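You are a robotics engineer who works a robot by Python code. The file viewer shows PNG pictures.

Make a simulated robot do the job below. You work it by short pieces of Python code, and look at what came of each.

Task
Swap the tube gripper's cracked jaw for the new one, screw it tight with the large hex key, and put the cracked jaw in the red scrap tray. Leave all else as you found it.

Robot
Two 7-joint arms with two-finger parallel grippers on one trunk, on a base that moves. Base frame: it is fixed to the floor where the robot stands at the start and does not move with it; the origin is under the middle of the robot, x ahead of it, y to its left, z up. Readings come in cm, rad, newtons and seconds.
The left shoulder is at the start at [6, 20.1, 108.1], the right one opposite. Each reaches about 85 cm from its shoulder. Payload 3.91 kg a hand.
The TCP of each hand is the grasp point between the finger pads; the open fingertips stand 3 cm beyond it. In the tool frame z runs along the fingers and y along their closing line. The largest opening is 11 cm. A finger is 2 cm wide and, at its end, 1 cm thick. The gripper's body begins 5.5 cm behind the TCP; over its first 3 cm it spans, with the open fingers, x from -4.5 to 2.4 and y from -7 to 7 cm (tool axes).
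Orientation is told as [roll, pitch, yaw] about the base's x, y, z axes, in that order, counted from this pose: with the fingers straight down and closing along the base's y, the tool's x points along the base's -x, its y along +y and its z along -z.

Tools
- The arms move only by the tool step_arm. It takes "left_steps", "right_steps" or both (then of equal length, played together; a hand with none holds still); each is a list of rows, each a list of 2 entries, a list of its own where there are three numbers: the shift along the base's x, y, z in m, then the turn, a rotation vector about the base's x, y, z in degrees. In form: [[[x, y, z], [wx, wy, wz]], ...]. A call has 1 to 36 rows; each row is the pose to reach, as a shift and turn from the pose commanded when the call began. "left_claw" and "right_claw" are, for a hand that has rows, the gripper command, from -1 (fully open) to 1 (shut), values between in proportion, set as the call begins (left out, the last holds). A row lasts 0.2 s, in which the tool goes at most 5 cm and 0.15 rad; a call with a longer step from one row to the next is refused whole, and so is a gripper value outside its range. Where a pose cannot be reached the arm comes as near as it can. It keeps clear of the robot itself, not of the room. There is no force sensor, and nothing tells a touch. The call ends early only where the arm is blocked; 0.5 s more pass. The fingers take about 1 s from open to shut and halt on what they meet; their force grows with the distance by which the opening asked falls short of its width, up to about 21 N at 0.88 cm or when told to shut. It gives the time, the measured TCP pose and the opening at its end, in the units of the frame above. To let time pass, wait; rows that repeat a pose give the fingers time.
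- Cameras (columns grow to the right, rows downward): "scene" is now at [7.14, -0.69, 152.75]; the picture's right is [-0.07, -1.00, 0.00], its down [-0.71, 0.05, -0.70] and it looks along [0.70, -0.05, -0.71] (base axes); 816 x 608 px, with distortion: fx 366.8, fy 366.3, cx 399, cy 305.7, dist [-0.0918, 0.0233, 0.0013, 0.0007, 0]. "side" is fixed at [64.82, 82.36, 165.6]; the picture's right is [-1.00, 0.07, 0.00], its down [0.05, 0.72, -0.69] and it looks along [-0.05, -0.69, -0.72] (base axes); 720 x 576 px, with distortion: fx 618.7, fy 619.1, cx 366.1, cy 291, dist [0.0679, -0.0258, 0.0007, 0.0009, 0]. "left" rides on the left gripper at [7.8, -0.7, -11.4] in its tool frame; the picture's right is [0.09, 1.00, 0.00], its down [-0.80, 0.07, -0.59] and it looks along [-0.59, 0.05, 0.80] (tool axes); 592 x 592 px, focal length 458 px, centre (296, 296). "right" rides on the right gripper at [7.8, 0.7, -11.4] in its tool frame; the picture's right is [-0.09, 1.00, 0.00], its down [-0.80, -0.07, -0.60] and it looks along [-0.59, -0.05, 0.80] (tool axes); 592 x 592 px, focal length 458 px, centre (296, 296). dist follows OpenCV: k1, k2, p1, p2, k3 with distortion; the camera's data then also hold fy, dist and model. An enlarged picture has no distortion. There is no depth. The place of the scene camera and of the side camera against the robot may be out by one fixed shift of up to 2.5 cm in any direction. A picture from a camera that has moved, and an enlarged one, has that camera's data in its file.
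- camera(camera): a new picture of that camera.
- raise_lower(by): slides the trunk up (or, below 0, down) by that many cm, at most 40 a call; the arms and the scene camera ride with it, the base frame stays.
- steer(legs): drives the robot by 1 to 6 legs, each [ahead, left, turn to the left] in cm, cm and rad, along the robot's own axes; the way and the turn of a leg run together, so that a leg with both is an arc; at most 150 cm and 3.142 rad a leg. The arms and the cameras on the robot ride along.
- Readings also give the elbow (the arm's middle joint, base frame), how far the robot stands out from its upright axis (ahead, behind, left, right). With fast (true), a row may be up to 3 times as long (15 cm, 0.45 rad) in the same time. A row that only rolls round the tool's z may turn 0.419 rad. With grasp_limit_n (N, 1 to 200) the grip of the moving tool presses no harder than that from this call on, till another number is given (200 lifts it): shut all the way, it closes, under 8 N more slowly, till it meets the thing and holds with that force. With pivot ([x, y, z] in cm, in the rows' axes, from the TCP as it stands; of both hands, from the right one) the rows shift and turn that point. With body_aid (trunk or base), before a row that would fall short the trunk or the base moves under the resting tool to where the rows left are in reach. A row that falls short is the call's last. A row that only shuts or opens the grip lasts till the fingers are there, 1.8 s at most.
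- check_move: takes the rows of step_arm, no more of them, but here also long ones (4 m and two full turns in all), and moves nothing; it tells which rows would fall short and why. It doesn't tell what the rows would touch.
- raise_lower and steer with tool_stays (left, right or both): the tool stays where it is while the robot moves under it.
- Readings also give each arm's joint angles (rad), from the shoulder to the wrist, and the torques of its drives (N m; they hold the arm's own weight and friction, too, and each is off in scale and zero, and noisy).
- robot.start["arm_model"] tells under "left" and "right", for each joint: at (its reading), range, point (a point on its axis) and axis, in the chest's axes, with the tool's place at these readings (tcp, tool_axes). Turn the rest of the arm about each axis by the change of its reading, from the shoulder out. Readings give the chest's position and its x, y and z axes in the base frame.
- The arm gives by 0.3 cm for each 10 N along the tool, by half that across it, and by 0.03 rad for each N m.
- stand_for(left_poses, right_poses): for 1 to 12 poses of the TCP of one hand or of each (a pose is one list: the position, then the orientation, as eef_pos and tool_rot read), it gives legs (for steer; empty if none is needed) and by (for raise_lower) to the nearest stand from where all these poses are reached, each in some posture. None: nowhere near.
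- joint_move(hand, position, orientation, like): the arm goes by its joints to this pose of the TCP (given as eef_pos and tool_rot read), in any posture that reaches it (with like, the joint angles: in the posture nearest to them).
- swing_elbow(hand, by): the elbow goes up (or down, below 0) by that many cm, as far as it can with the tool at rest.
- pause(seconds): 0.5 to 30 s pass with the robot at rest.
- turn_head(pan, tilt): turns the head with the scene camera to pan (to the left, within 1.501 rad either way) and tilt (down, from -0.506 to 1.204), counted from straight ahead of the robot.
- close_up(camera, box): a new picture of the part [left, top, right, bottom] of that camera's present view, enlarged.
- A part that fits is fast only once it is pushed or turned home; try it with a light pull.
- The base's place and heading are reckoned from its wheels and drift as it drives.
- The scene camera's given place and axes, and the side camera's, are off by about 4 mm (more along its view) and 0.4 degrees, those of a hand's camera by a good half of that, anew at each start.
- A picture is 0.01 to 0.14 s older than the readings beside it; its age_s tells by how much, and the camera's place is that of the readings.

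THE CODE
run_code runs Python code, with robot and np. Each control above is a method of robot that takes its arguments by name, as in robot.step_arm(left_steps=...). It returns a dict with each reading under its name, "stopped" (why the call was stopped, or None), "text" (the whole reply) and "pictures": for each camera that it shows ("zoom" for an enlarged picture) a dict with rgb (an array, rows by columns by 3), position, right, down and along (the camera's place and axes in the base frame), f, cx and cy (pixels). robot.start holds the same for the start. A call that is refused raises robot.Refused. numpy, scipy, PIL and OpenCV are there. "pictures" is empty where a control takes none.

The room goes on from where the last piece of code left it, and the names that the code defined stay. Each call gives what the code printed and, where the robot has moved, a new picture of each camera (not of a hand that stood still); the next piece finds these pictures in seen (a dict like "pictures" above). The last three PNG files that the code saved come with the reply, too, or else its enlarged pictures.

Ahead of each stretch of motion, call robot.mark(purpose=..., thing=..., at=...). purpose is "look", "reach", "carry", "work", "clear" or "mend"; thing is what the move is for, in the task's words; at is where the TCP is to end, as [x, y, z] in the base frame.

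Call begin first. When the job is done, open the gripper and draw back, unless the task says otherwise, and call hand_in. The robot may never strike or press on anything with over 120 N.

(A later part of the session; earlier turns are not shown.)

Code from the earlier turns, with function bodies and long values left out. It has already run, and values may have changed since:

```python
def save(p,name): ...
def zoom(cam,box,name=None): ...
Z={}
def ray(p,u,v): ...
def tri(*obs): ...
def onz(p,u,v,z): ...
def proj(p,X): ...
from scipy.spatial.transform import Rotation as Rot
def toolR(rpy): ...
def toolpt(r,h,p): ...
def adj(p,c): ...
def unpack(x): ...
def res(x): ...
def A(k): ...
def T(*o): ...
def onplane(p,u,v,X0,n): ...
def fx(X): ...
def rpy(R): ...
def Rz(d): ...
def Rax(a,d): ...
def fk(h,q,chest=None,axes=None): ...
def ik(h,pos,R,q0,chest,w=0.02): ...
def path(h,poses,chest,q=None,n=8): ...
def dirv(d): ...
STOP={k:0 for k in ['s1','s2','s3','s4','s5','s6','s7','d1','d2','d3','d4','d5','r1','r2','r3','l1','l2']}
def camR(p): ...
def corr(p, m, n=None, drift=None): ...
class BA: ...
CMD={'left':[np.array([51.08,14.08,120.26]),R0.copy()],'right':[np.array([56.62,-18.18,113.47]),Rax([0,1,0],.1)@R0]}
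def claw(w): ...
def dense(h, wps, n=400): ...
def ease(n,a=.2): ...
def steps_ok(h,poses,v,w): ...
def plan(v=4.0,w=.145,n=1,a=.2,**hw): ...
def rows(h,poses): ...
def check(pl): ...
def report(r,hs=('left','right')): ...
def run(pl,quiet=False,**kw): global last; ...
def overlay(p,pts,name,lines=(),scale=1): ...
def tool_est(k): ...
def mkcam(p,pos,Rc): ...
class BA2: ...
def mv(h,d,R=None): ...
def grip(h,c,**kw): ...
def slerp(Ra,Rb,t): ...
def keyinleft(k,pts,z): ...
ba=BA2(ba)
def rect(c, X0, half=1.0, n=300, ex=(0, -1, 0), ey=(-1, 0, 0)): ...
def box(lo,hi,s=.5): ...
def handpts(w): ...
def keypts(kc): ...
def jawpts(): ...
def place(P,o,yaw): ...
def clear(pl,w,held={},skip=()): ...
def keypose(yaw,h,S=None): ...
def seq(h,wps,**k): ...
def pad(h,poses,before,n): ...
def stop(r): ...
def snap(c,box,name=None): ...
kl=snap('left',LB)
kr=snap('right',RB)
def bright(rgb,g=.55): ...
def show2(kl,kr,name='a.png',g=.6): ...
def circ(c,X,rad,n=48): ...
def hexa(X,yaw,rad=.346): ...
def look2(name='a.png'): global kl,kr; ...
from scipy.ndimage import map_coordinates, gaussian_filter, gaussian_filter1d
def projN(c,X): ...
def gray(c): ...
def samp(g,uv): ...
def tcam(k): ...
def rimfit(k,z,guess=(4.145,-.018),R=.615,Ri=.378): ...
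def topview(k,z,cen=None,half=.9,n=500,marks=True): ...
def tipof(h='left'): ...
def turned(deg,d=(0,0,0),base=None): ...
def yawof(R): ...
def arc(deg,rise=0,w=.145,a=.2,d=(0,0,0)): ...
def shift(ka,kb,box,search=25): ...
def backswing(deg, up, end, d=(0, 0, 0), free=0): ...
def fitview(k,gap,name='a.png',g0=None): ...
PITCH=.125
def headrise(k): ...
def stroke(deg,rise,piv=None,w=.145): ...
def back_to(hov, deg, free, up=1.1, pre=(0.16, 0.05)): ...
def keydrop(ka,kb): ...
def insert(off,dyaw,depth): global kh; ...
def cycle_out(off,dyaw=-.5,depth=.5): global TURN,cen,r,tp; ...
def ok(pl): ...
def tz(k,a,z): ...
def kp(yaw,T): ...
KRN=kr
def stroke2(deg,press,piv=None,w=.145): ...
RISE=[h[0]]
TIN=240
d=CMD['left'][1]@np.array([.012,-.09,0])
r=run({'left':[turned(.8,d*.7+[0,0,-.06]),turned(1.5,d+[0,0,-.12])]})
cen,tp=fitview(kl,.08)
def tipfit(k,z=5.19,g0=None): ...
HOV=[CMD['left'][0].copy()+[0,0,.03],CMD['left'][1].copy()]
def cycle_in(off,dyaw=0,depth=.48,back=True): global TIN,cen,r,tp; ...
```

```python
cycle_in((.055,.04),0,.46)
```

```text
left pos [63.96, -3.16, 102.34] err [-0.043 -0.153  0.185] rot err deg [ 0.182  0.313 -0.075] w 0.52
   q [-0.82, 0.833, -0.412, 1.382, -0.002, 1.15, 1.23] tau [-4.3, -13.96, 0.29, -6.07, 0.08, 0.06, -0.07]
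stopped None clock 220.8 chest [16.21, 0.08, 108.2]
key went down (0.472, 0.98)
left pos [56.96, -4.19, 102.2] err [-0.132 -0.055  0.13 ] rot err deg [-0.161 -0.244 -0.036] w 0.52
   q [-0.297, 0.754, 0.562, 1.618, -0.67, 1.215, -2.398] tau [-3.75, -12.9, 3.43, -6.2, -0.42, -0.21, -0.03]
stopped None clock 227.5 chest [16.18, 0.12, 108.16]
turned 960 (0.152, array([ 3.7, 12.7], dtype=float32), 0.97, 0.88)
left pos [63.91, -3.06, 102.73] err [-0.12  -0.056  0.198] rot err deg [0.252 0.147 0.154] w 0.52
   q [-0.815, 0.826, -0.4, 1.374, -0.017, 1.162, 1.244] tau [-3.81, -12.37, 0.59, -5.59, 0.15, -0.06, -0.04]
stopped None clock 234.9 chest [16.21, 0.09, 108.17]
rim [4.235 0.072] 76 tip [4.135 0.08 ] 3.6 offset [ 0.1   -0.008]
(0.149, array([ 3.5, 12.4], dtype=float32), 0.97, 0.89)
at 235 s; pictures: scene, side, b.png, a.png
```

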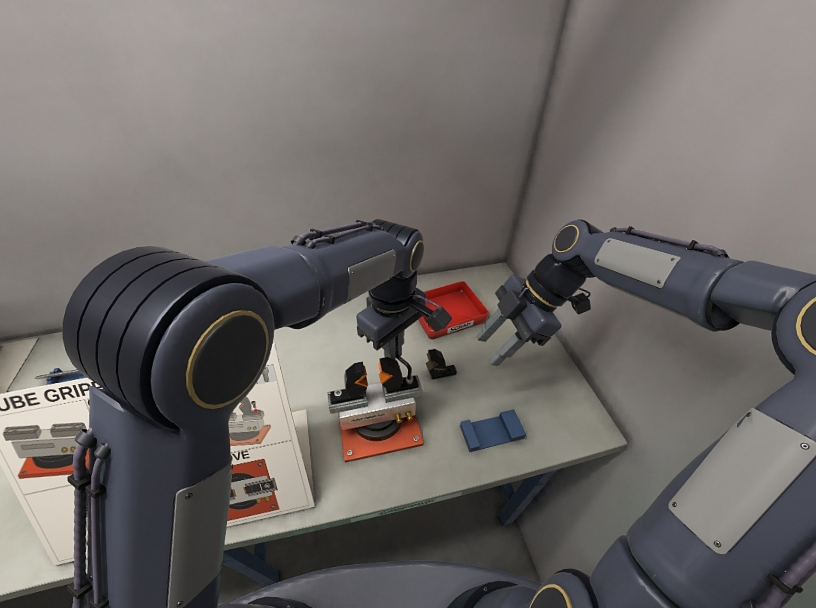

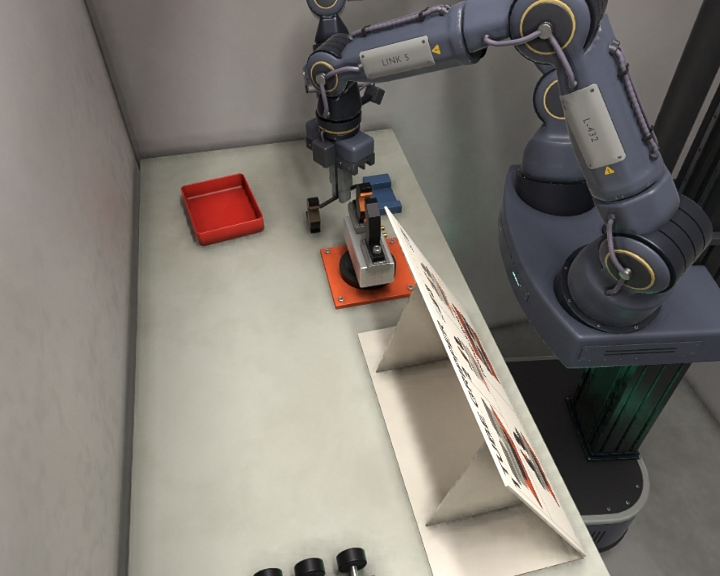

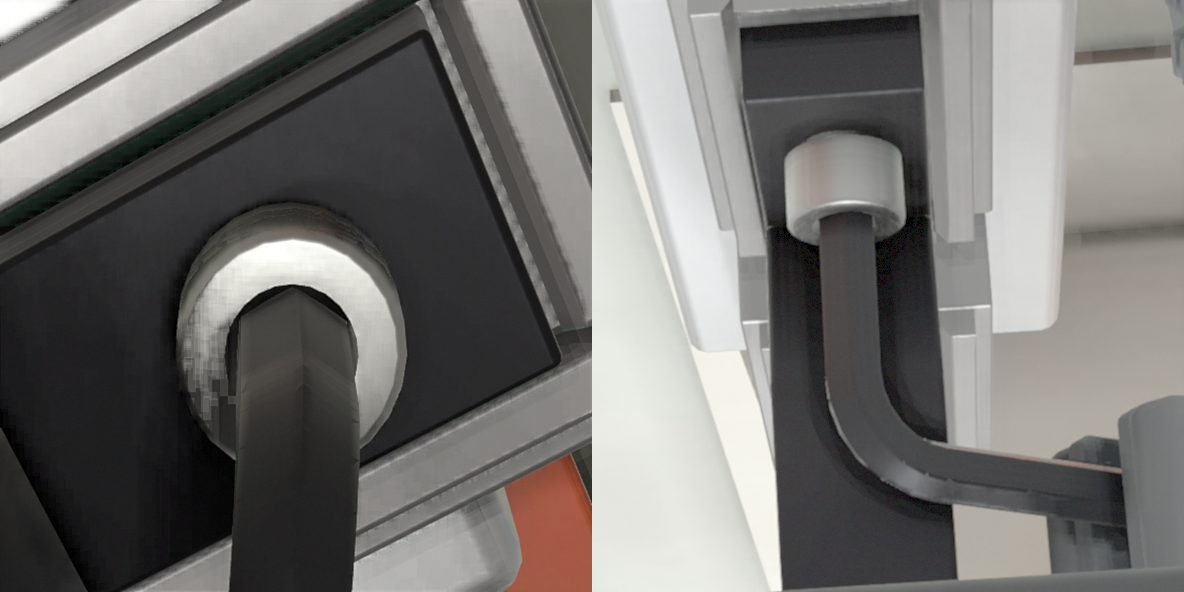

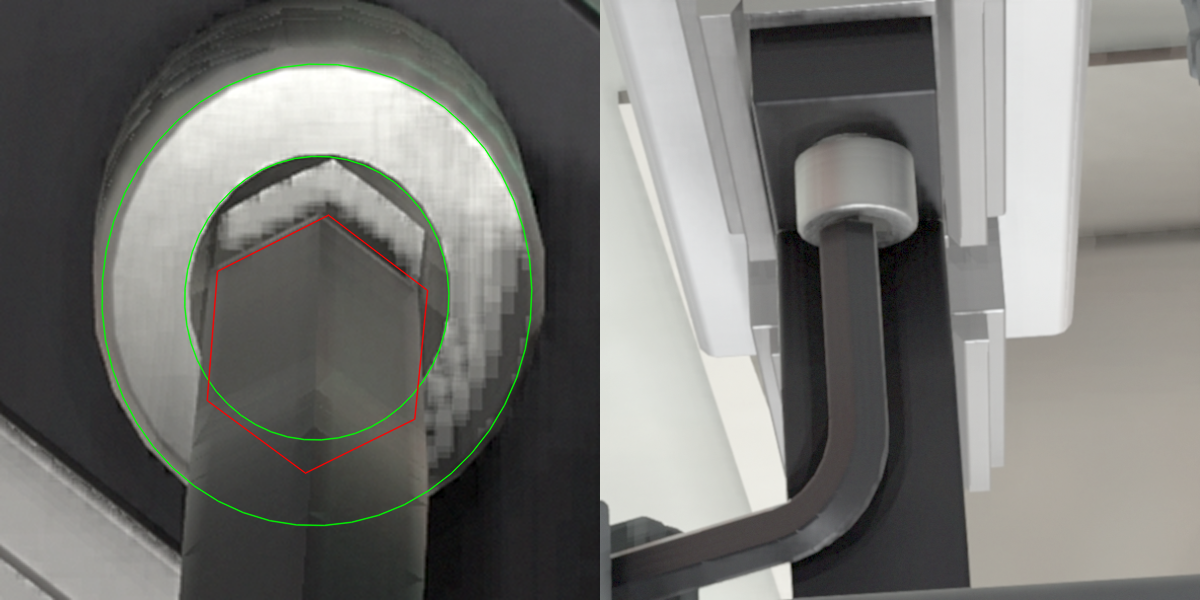

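```python
d=CMD['left'][1]@np.array([.085,.02,0])
r=run({'left':[turned(0,d*.8),turned(0,d+[0,0,-.03])]});stop(r);look2()
cen,tp=fitview(kl,.07)
```

```text
left pos [64.16, -2.96, 102.74] err [0.207 0.085 0.238] rot err deg [0.09  0.157 0.211] w 0.52
   q [-0.815, 0.824, -0.398, 1.375, -0.016, 1.161, 1.244] tau [-5.02, -13.5, 0.15, -5.16, -0.04, 0.04, 0.0]
stopped None clock 235.4 chest [16.21, 0.09, 108.16]
rim [4.193 0.048] 76 tip [4.14 0.05] -0.3 offset [ 0.053 -0.002]
at 235 s; pictures: scene, side, a.png
```

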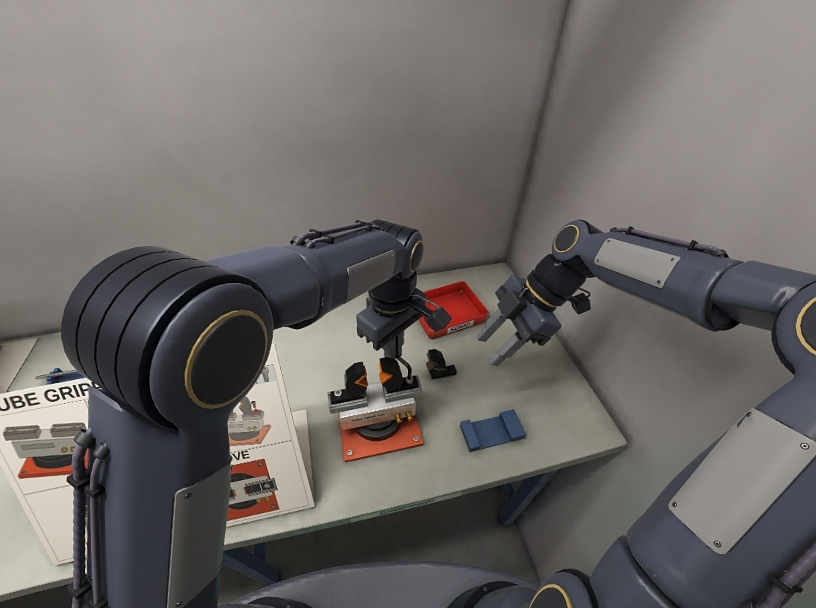

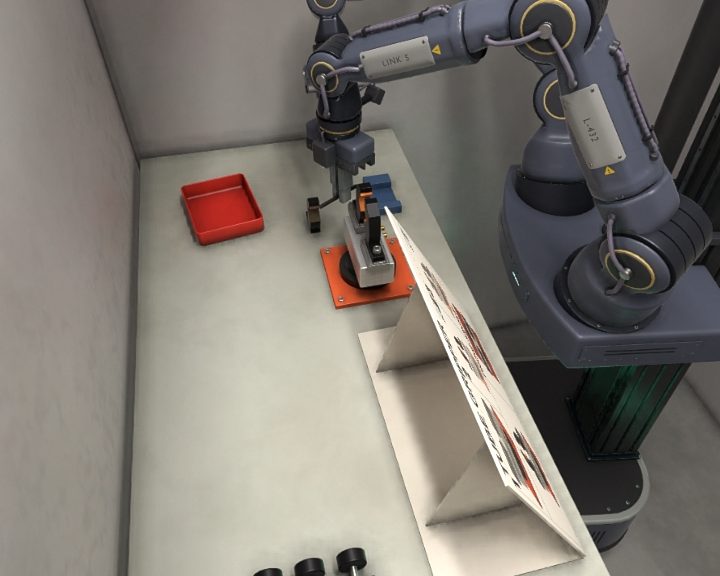

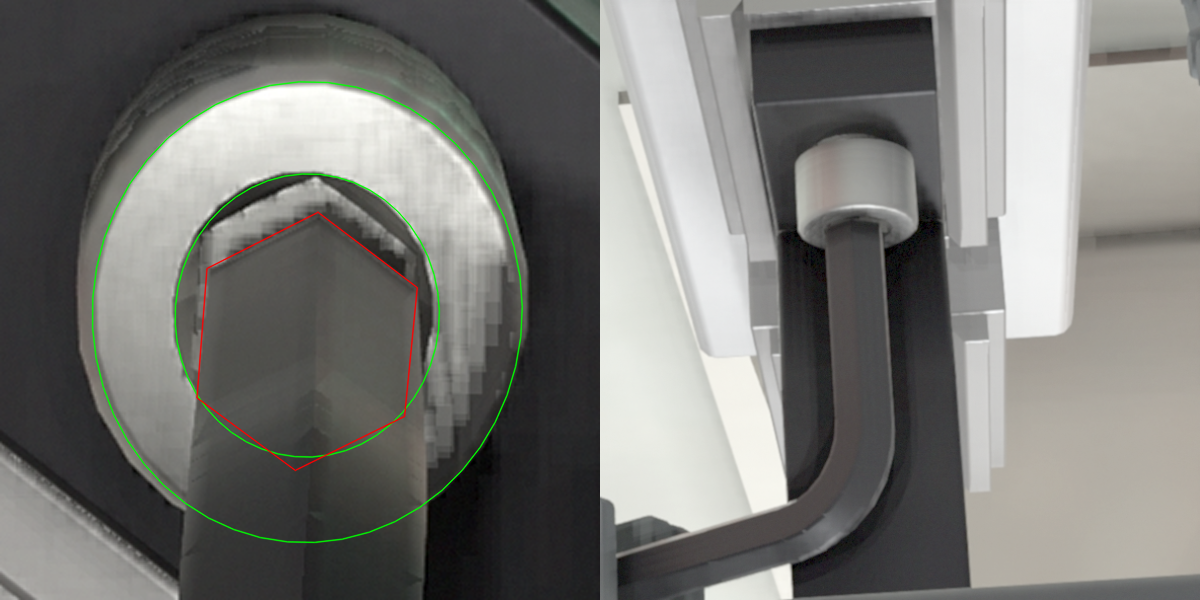

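```python
HOV[0]=HOV[0]+HOV[1]@np.array([.04,.01,0])
cycle_in((.04,-.005),0,.46)
```

```text
left pos [63.92, -3.06, 102.27] err [-0.007  0.016  0.228] rot err deg [0.171 0.152 0.269] w 0.52
   q [-0.817, 0.827, -0.4, 1.388, -0.017, 1.145, 1.25] tau [-4.98, -13.59, 0.52, -4.76, 0.27, 0.29, -0.06]
stopped None clock 236.4 chest [16.23, 0.09, 108.16]
key went down (0.461, 0.98)
left pos [57.04, -4.22, 102.07] err [-0.052 -0.085  0.113] rot err deg [-0.158  0.373 -0.092] w 0.52
   q [-0.288, 0.761, 0.571, 1.613, -0.67, 1.223, -2.402] tau [-3.5, -12.49, 2.87, -5.68, -0.38, -0.13, -0.01]
stopped None clock 243.1 chest [16.18, 0.11, 108.13]
turned 1200 (0.069, array([3.2, 5.7], dtype=float32), 0.97, 0.88)
left pos [63.94, -3.05, 102.55] err [-0.038 -0.009  0.101] rot err deg [0.214 0.19  0.097] w 0.52
   q [-0.813, 0.824, -0.393, 1.379, -0.023, 1.157, 1.251] tau [-4.81, -14.49, 0.41, -5.98, 0.0, 0.0, -0.02]
stopped None clock 250.6 chest [16.21, 0.09, 108.13]
rim [4.115 0.024] 76 tip [4.135 0.05 ] -3.2 offset [-0.02  -0.026]
(0.066, array([3.1, 5.5], dtype=float32), 0.97, 0.9)
at 251 s; pictures: scene, side, b.png, a.png
```

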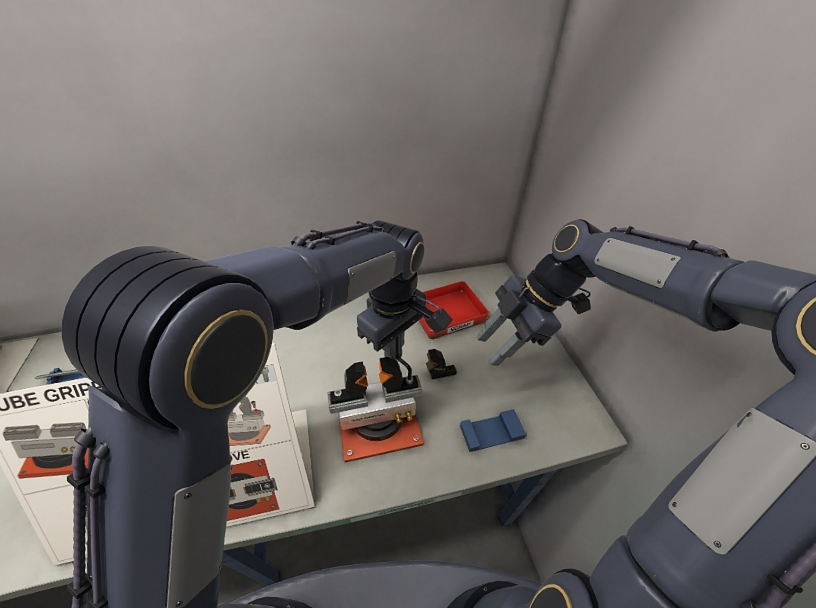

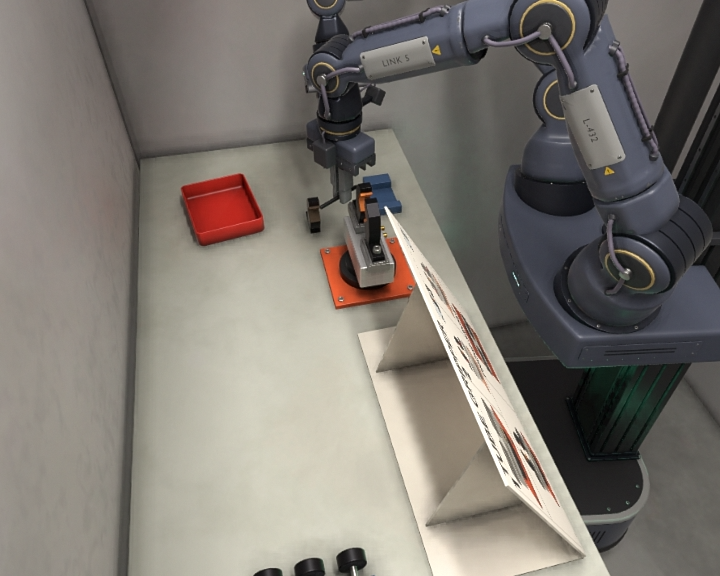

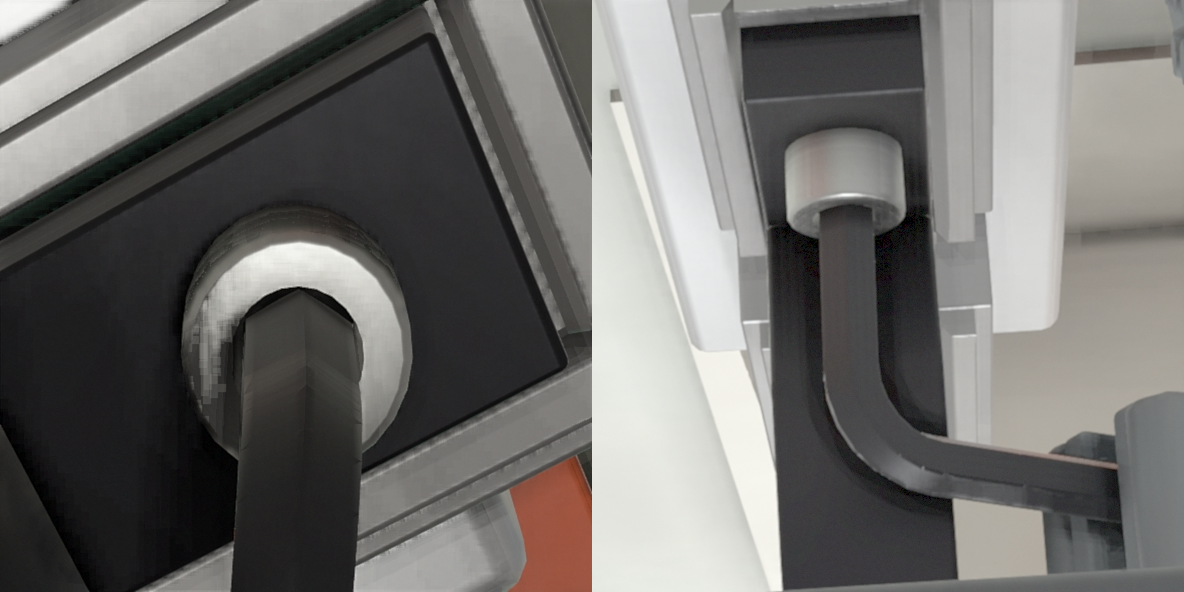

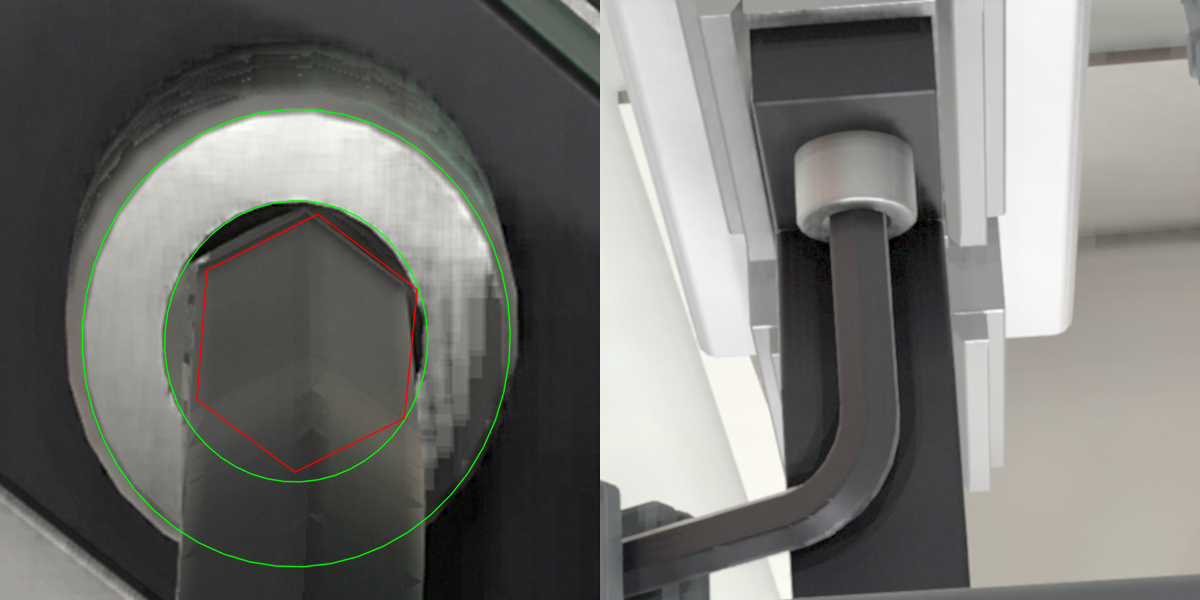

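```python
dz=insert((0,0),0,.43)
def torq(r):
    e=np.degrees(Rot.from_matrix(toolR(r['left_tool_rot'])@CMD['left'][1].T).as_rotvec())
    return dict(yaw=round(yawof(CMD['left'][1]),1),lag=round(e[2],2),tilt=np.round(e[:2],2).tolist(),tau7=r['left_joint torques'][6],w=r['left_width'],err=np.round(np.array(r['left_eef_pos'])-CMD['left'][0],2).tolist())
if dz>.34:
    t=stroke2(-160,.02)
    robot.mark(purpose='work',thing='screw of the new jaw',at=list(t['left'][-1][0]))
    r=run(t);stop(r);look2();print(torq(r),headrise(kr))
```

```text
left pos [63.96, -3.12, 102.2] err [-0.018 -0.079  0.181] rot err deg [0.138 0.276 0.096] w 0.52
   q [-0.81, 0.829, -0.393, 1.384, -0.021, 1.147, 1.25] tau [-3.98, -13.32, 0.32, -6.06, 0.05, -0.12, -0.05]
stopped None clock 251.8 chest [16.21, 0.08, 108.13]
key went down (0.41, 0.98)
left pos [59.02, -9.42, 102.06] err [ 0.06  -0.083  0.117] rot err deg [-0.27   0.343 -0.046] w 0.52
   q [-0.553, 0.84, 0.279, 1.419, -0.485, 1.204, -1.058] tau [-3.55, -15.54, 2.01, -6.06, -0.51, 0.34, -0.05]
stopped None clock 256.3 chest [16.2, 0.07, 108.13]
{'yaw': np.float64(-118.5), 'lag': np.float64(-0.05), 'tilt': [-0.27, 0.34], 'tau7': -0.05, 'w': 0.52, 'err': [0.06, -0.08, 0.12]} (0.007, array([2.4, 0.6], dtype=float32), 0.98, 0.8)
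at 256 s; pictures: scene, left, side, a.png
```

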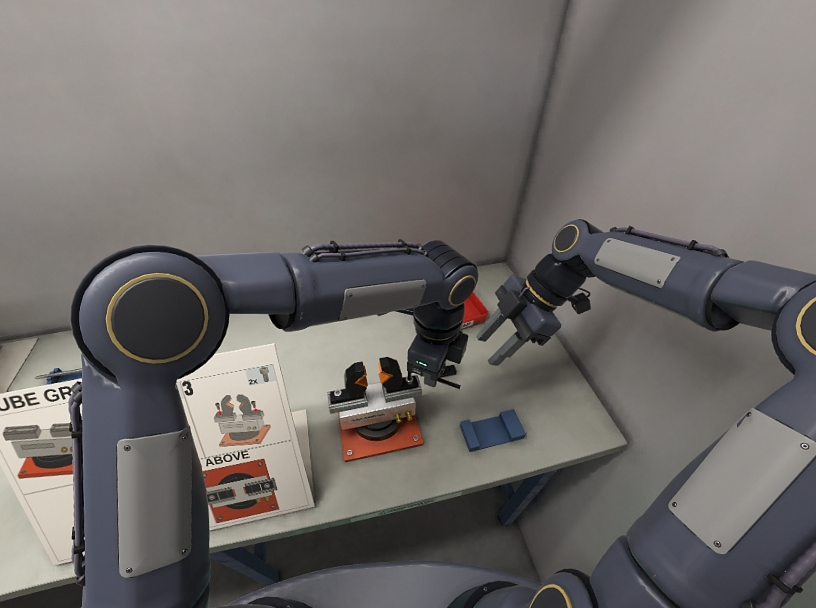

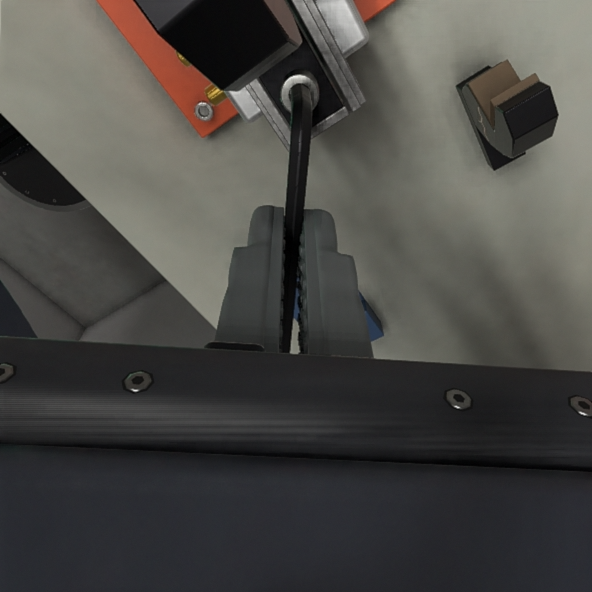

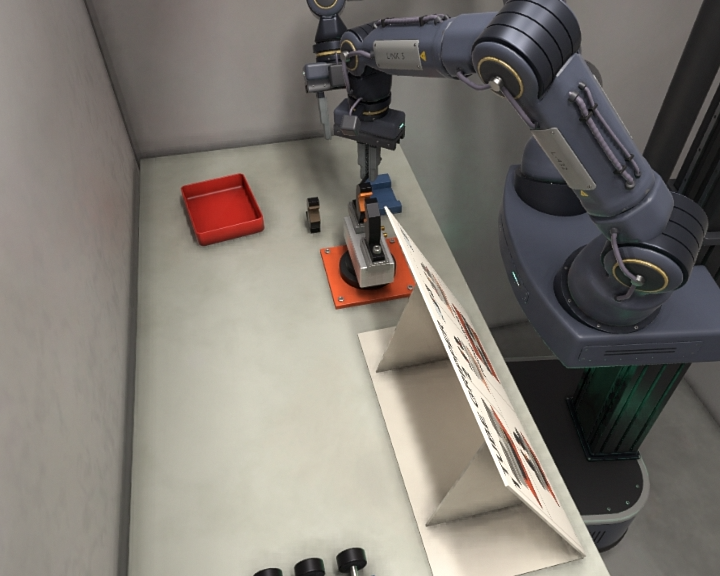

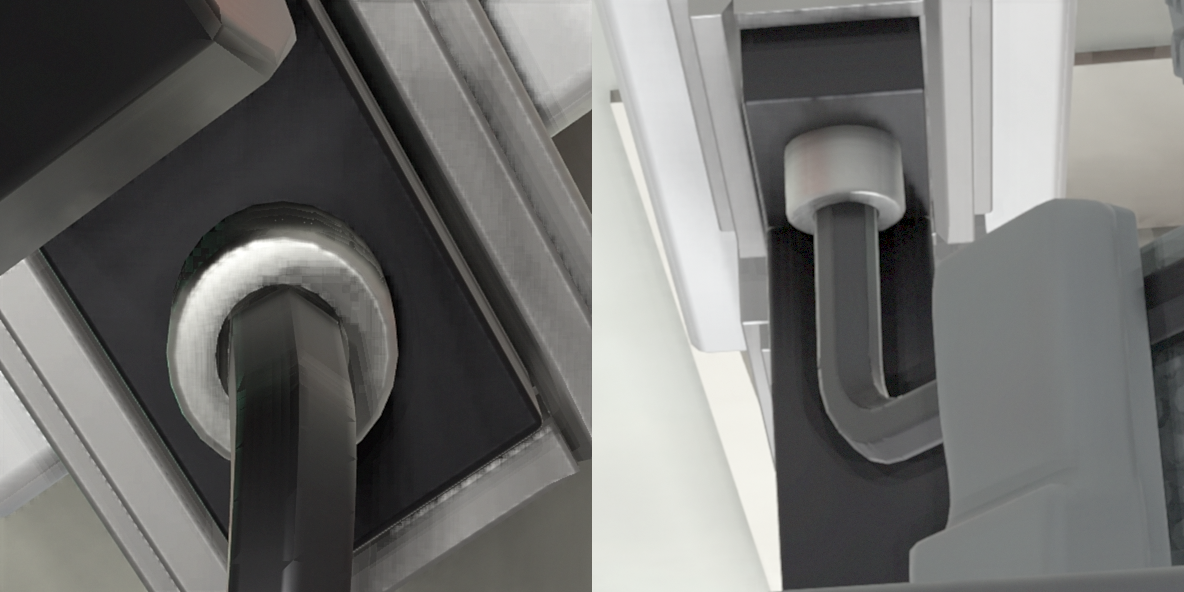

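```python
def yawc():
    y=yawof(CMD['left'][1]);return y-360 if y>90 else y
robot.mark(purpose='work',thing='screw of the new jaw',at=list(turned(-60)[0]))
for step in (24,12,12,12,12,11):
    r=run(arc(-step,-step/360*PITCH,w=.12,a=.05),quiet=True);q=torq(r);print(q,r['left_joint torques'])
    if r['stopped'] or q['lag']>.45 or q['tau7']<-.17 or q['w']>.56: break
stop(r);look2();print(headrise(kr))
```

```text
{'yaw': np.float64(-142.5), 'lag': np.float64(0.01), 'tilt': [0.18, -0.15], 'tau7': -0.08, 'w': 0.52, 'err': [-0.1, -0.12, 0.09]} [-3.85, -14.34, 3.04, -6.16, -0.17, 0.04, -0.08]
{'yaw': np.float64(-154.5), 'lag': np.float64(-0.03), 'tilt': [-0.03, -0.08], 'tau7': -0.02, 'w': 0.52, 'err': [-0.1, -0.11, 0.15]} [-3.24, -13.32, 2.52, -5.71, -0.45, 0.06, -0.02]
{'yaw': np.float64(-166.5), 'lag': np.float64(0.17), 'tilt': [-0.08, -0.14], 'tau7': -0.03, 'w': 0.52, 'err': [-0.0, -0.07, 0.09]} [-3.47, -13.47, 2.79, -4.77, -0.25, -0.03, -0.03]
{'yaw': np.float64(-178.5), 'lag': np.float64(0.08), 'tilt': [-0.01, 0.29], 'tau7': 0.02, 'w': 0.52, 'err': [-0.04, -0.09, 0.12]} [-3.86, -13.25, 2.16, -6.04, -0.88, -0.27, 0.02]
{'yaw': np.float64(169.5), 'lag': np.float64(-0.02), 'tilt': [-0.25, -0.07], 'tau7': -0.09, 'w': 0.52, 'err': [-0.07, -0.06, 0.12]} [-3.18, -11.85, 2.3, -5.56, -0.75, -0.13, -0.09]
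{'yaw': np.float64(158.5), 'lag': np.float64(0.21), 'tilt': [-0.19, -0.17], 'tau7': -0.08, 'w': 0.52, 'err': [-0.09, 0.04, 0.05]} [-3.33, -13.54, 3.03, -4.92, -0.6, 0.03, -0.08]
(-0.004, array([ 2.7, -0.3], dtype=float32), 0.97, 0.9)
at 261 s; pictures: scene, left, side, a.png
```

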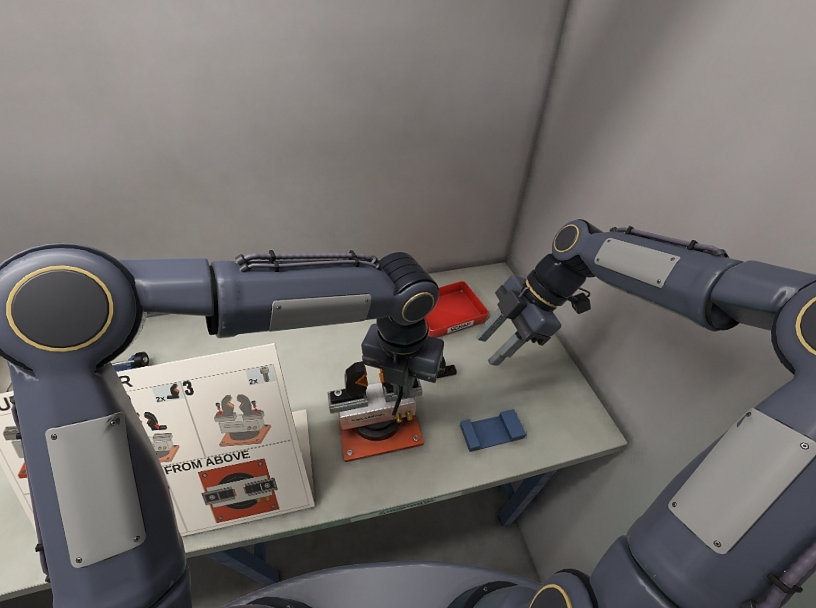

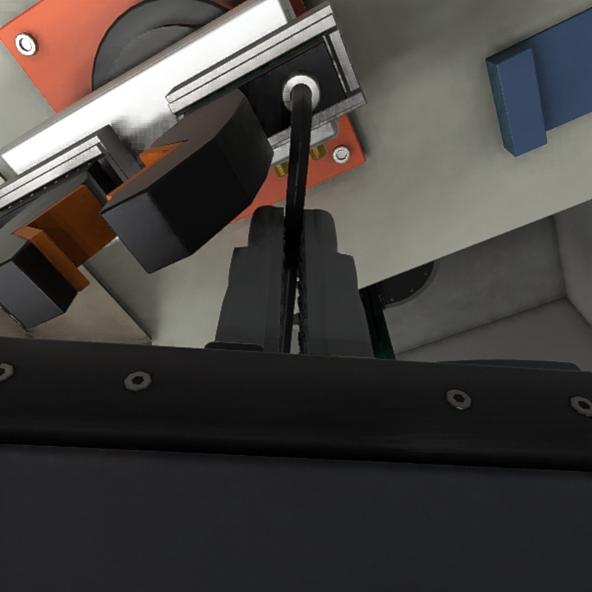

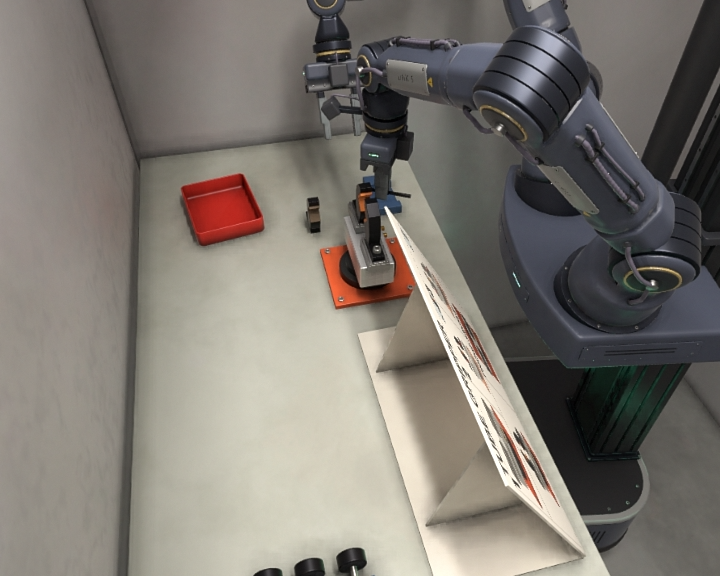

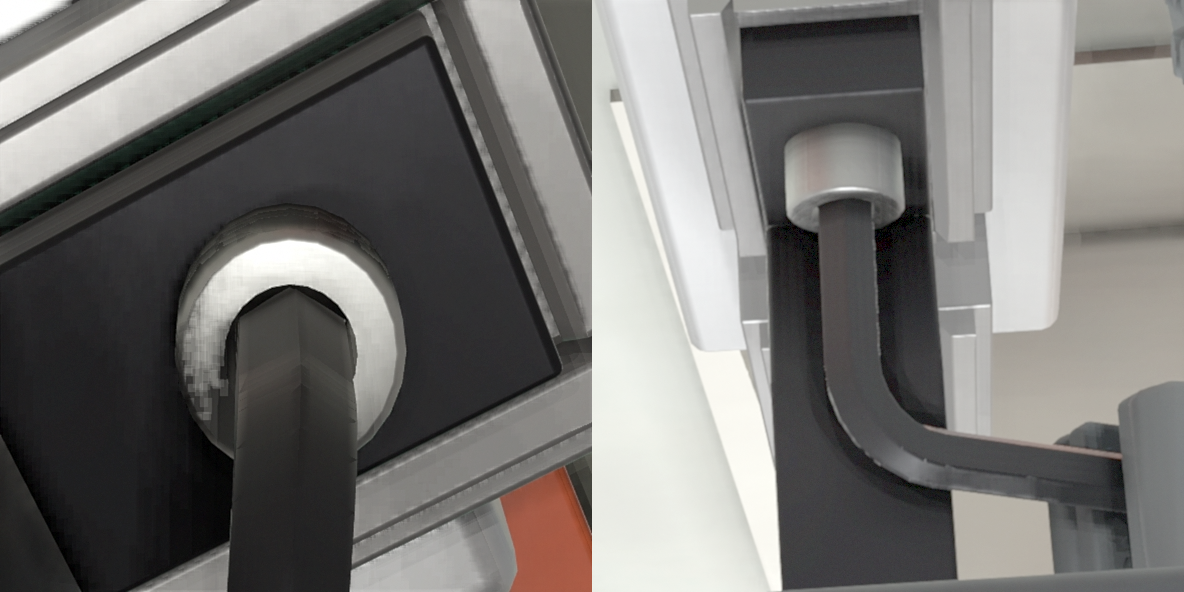

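```python
HOV[0]=HOV[0]-[0,0,.05]
t=back_to(HOV,yawof(HOV[1])-yawc(),1,pre=(0,0))
robot.mark(purpose='work',thing='large hex key, set anew in the screw',at=list(t['left'][-1][0]))
r=run(t);stop(r);look2()
cen,tp=fitview(kl,.07);print(headrise(kr))
```

```text
left pos [63.92, -3.15, 102.86] err [-0.058 -0.109  0.461] rot err deg [-0.141  0.334 -0.305] w 0.52
   q [-0.796, 0.817, -0.363, 1.374, -0.038, 1.166, 1.255] tau [-3.83, -10.71, 0.75, -4.87, 0.11, -0.23, -0.05]
stopped None clock 268.6 chest [16.19, 0.1, 108.15]
rim [4.103 0.018] 79 tip [4.155 0.03 ] -11.4 offset [-0.052 -0.012]
(-0.007, array([ 2.9, -0.6], dtype=float32), 0.97, 0.9)
at 269 s; pictures: scene, left, side, a.png
```

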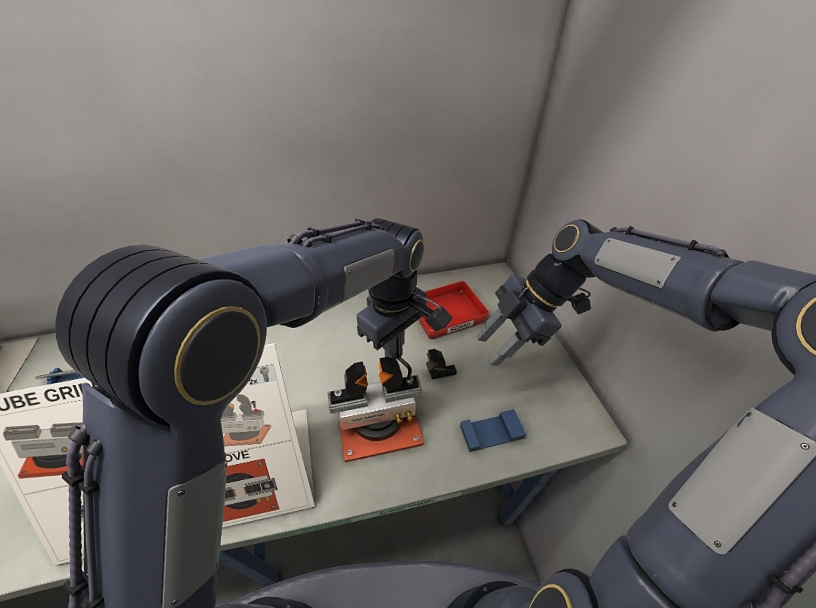

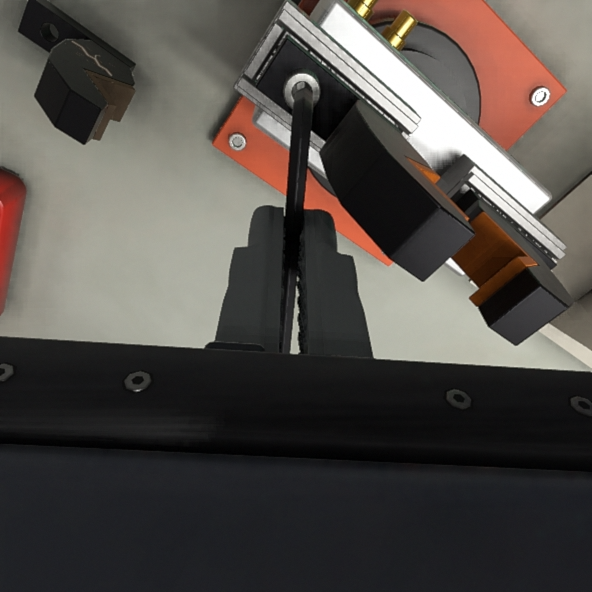

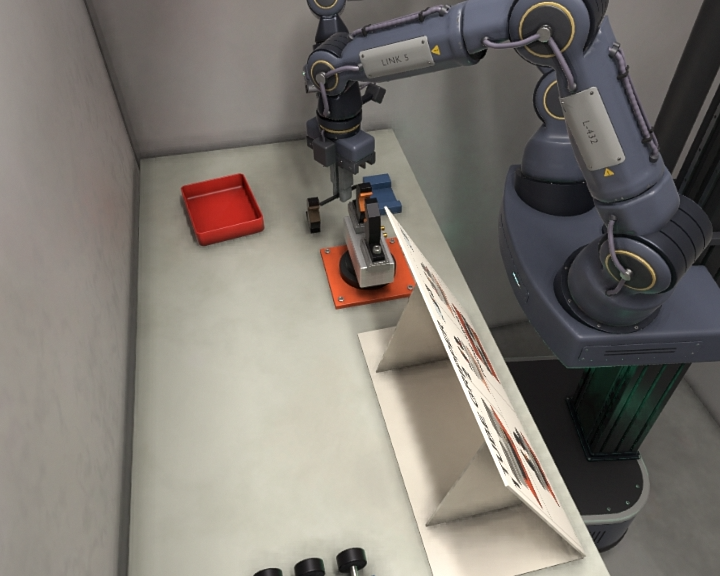

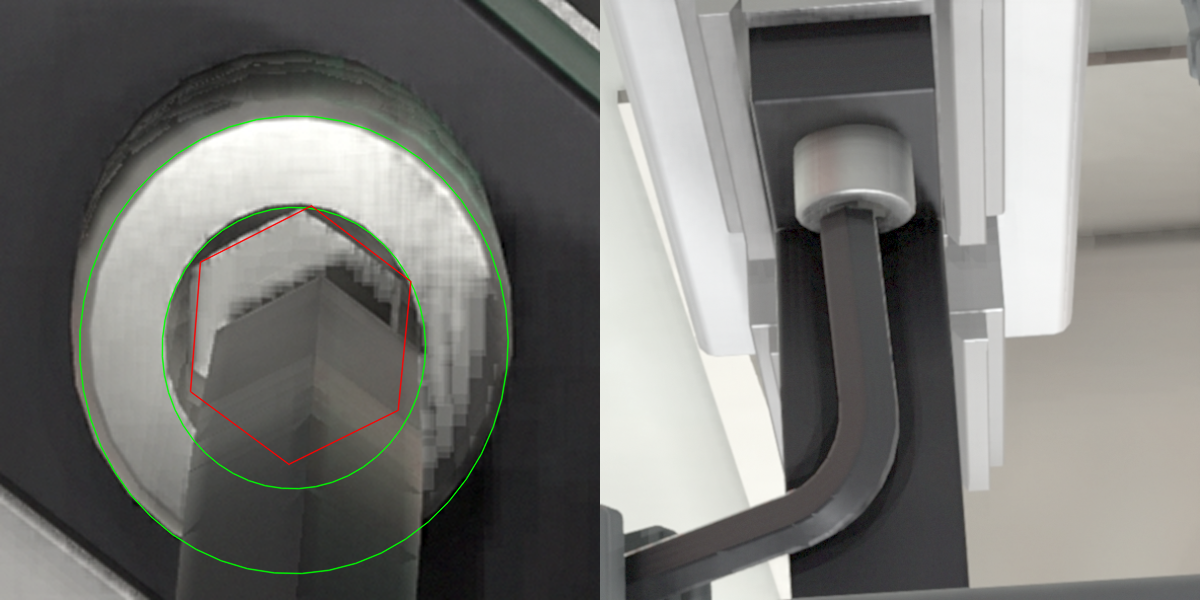

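```python
t=mv('left',[0,0,.9])
robot.mark(purpose='mend',thing='large hex key',at=list(t[0]))
r=run(plan(v=.35,left=[t]));stop(r);look2()
kd=snap('side',[305,160,385,240],'b.png');ksx=snap('scene',[370,330,440,400],'c.png')
kr2=snap('right',[210,270,350,410])
```

```text
left pos [63.93, -3.2, 103.36] err [-0.048 -0.159  0.061] rot err deg [ 0.016  0.243 -0.362] w 0.52
   q [-0.801, 0.81, -0.365, 1.365, -0.044, 1.182, 1.258] tau [-4.91, -14.22, 0.3, -6.57, 0.01, 0.07, -0.02]
stopped None clock 269.7 chest [16.21, 0.09, 108.13]
at 270 s; pictures: scene, left, side, a.png, b.png, c.png
```

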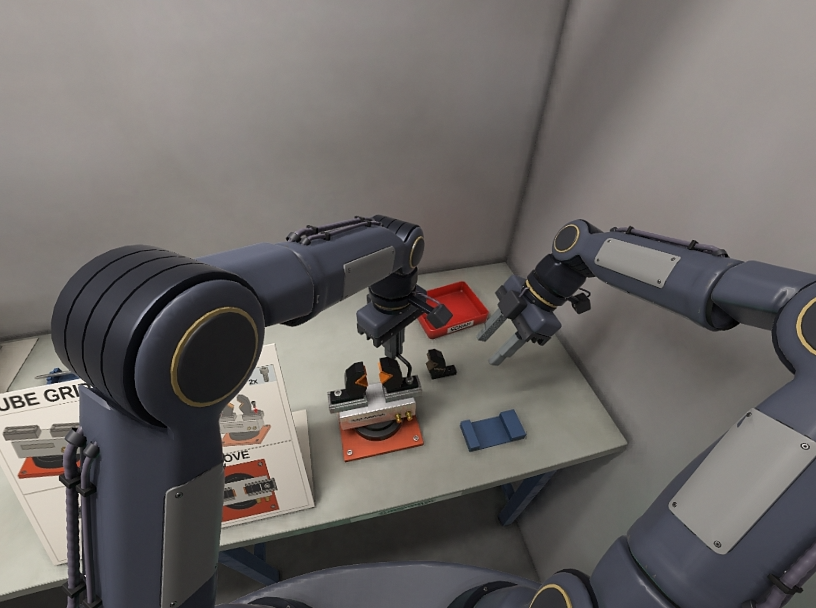

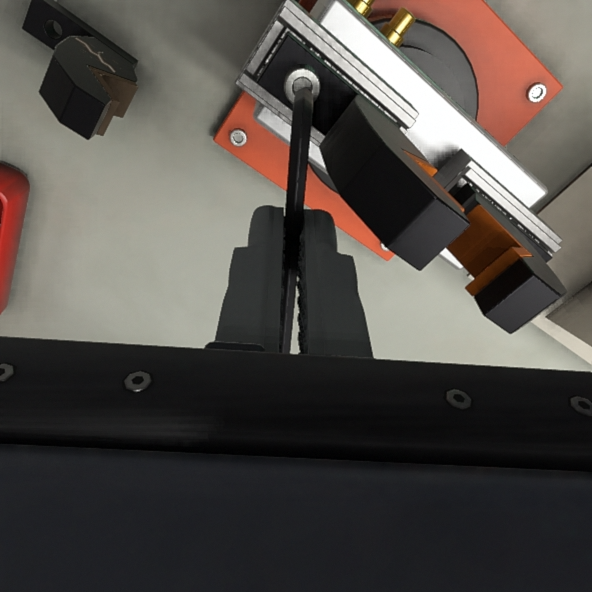

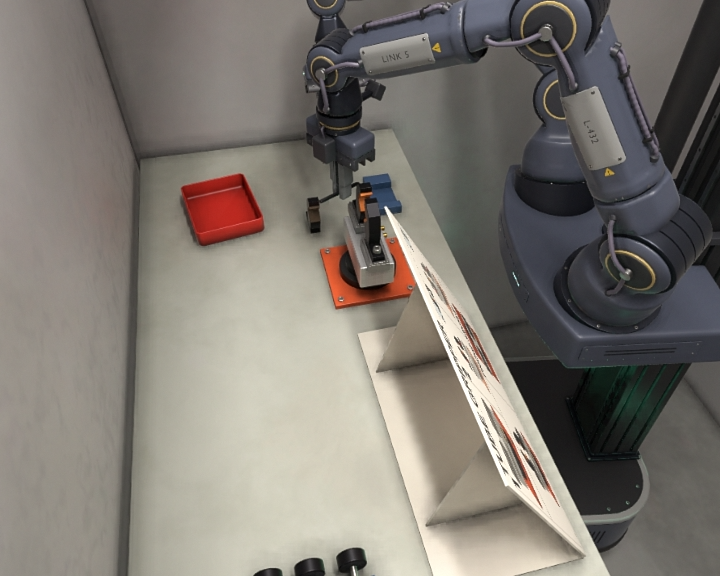

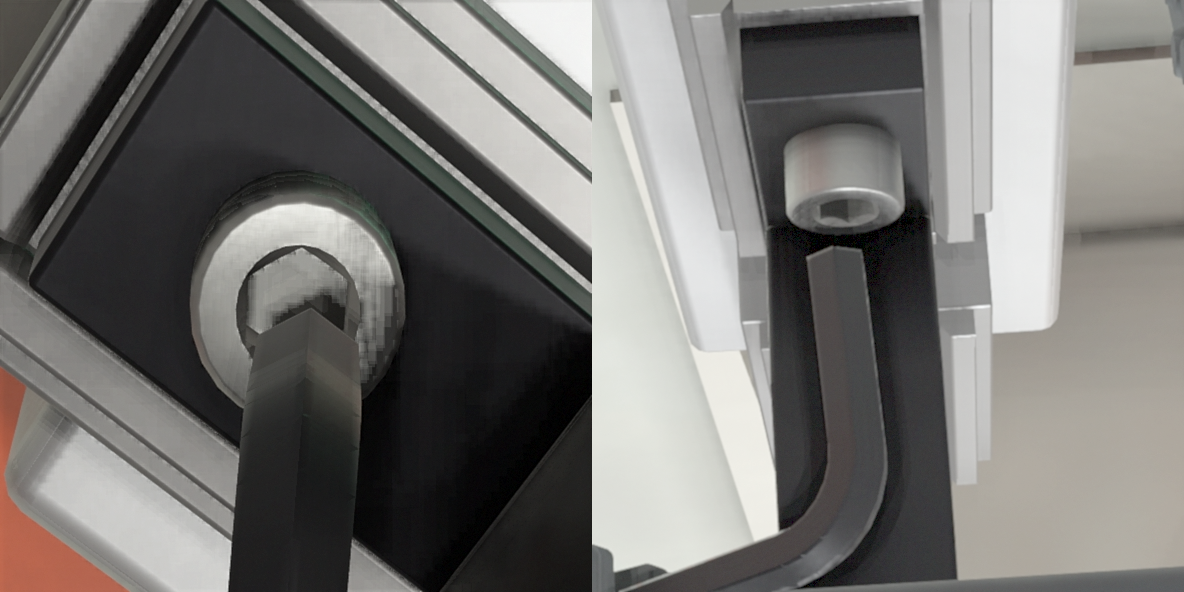

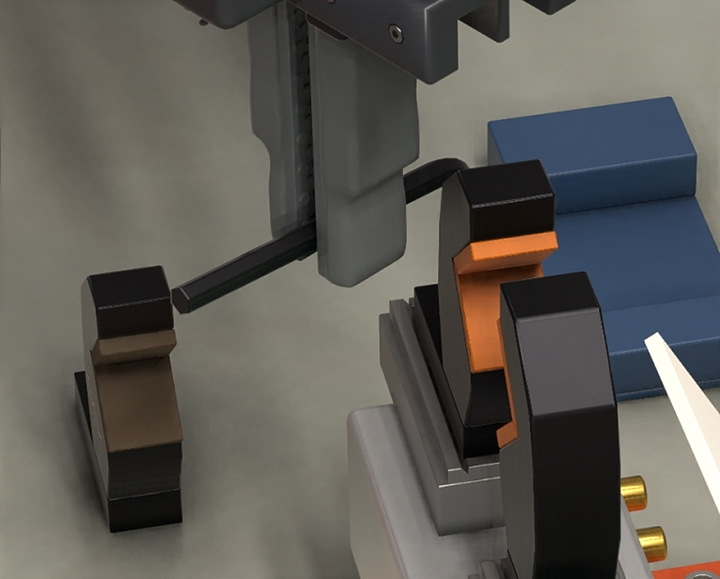

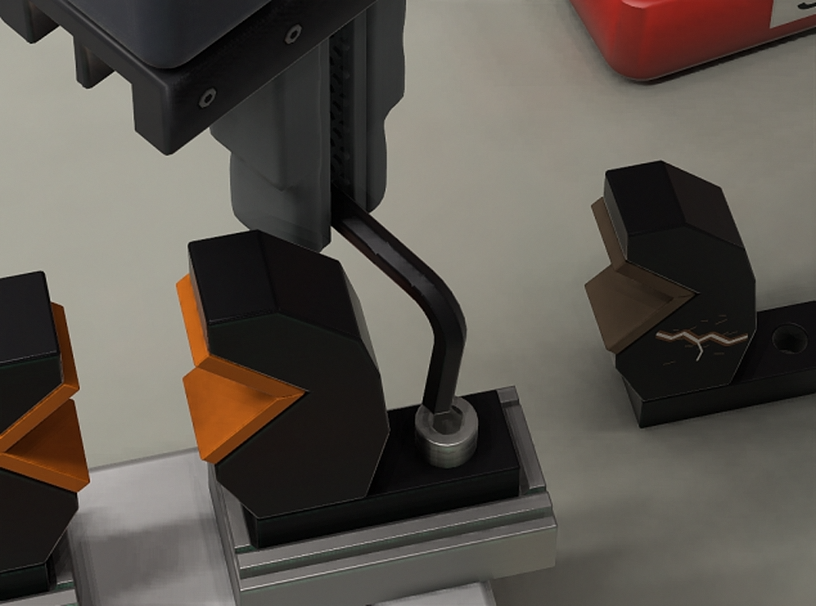

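```python
pt,Rt=ba.tool(kl);cl,cr=ba.cam(kl),ba.cam(kr)
Xs,e=tri((cl,297.5,306),(cr,252.5,210));print('screw',Xs,e,Rt.T@(Xs-pt))
Xv,e=tri((cl,310,308),(cr,270,250));print('tip vertex',Xv,e,Rt.T@(Xv-pt))
def inpl(c,a,y=.03): return Rt.T@(onplane(c,*a,pt+Rt@[0,y,0],Rt[:,1])-pt)
A_=[inpl(cr,a) for a in [(242.5,256),(264,440)]];print('short arm',A_,np.degrees(np.arctan2(A_[1][0]-A_[0][0],A_[0][2]-A_[1][2])))
cd=ba.cam(kd);B_=[inpl(cd,a,0) for a in [(180,300),(300,243),(425,181)]];print('long arm',B_,np.degrees(np.arctan2(B_[2][2]-B_[0][2],B_[2][0]-B_[0][0])))
cs_=ba.cam(ksx);print('scene',[inpl(cs_,a) for a in [(437,405),(448,335),(345,218),(410,282)]])
# same measures on the picture from before the slip
k0='l'+KRN[1:] if False else None
ptb,Rtb=ba.tool([k for k in Z if k[0]=='l' and STOP.get(k)==STOP[KRN]][0]);c0=ba.cam(KRN)
A0=[Rtb.T@(onplane(c0,*a,ptb+Rtb@[0,.03,0],Rtb[:,1])-ptb) for a in [(255,327),(261.5,520)]];print('before',A0,np.degrees(np.arctan2(A0[1][0]-A0[0][0],A0[0][2]-A0[1][2])))
print(rimfit(kl,(Rt.T@(Xs-pt))[2]))
```

```text
screw [60.836 -5.878 97.079] [0.04, 0.04] [4.062 0.02  6.292]
tip vertex [60.698 -5.906 97.586] [0.01, 0.01] [4.185 0.091 5.786]
short arm [array([3.842, 0.03 , 5.79 ]), array([3.99 , 0.03 , 3.586])] 3.844661781486883
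long arm [array([-4.951, -0.   ,  1.803]), array([-1.244, -0.   ,  2.194]), array([ 2.785, -0.   ,  2.545])] 5.480742284200583
scene [array([3.619, 0.03 , 6.33 ]), array([3.856, 0.03 , 3.625]), array([0.913, 0.03 , 2.519]), array([2.772, 0.03 , 2.895])]
before [array([4.131, 0.03 , 5.338]), array([4.078, 0.03 , 3.124])] -1.36683545385358
(array([4.055, 0.054]), np.float64(75.9093193598778))
at 270 s; pictures: none, as the robot has not moved
```

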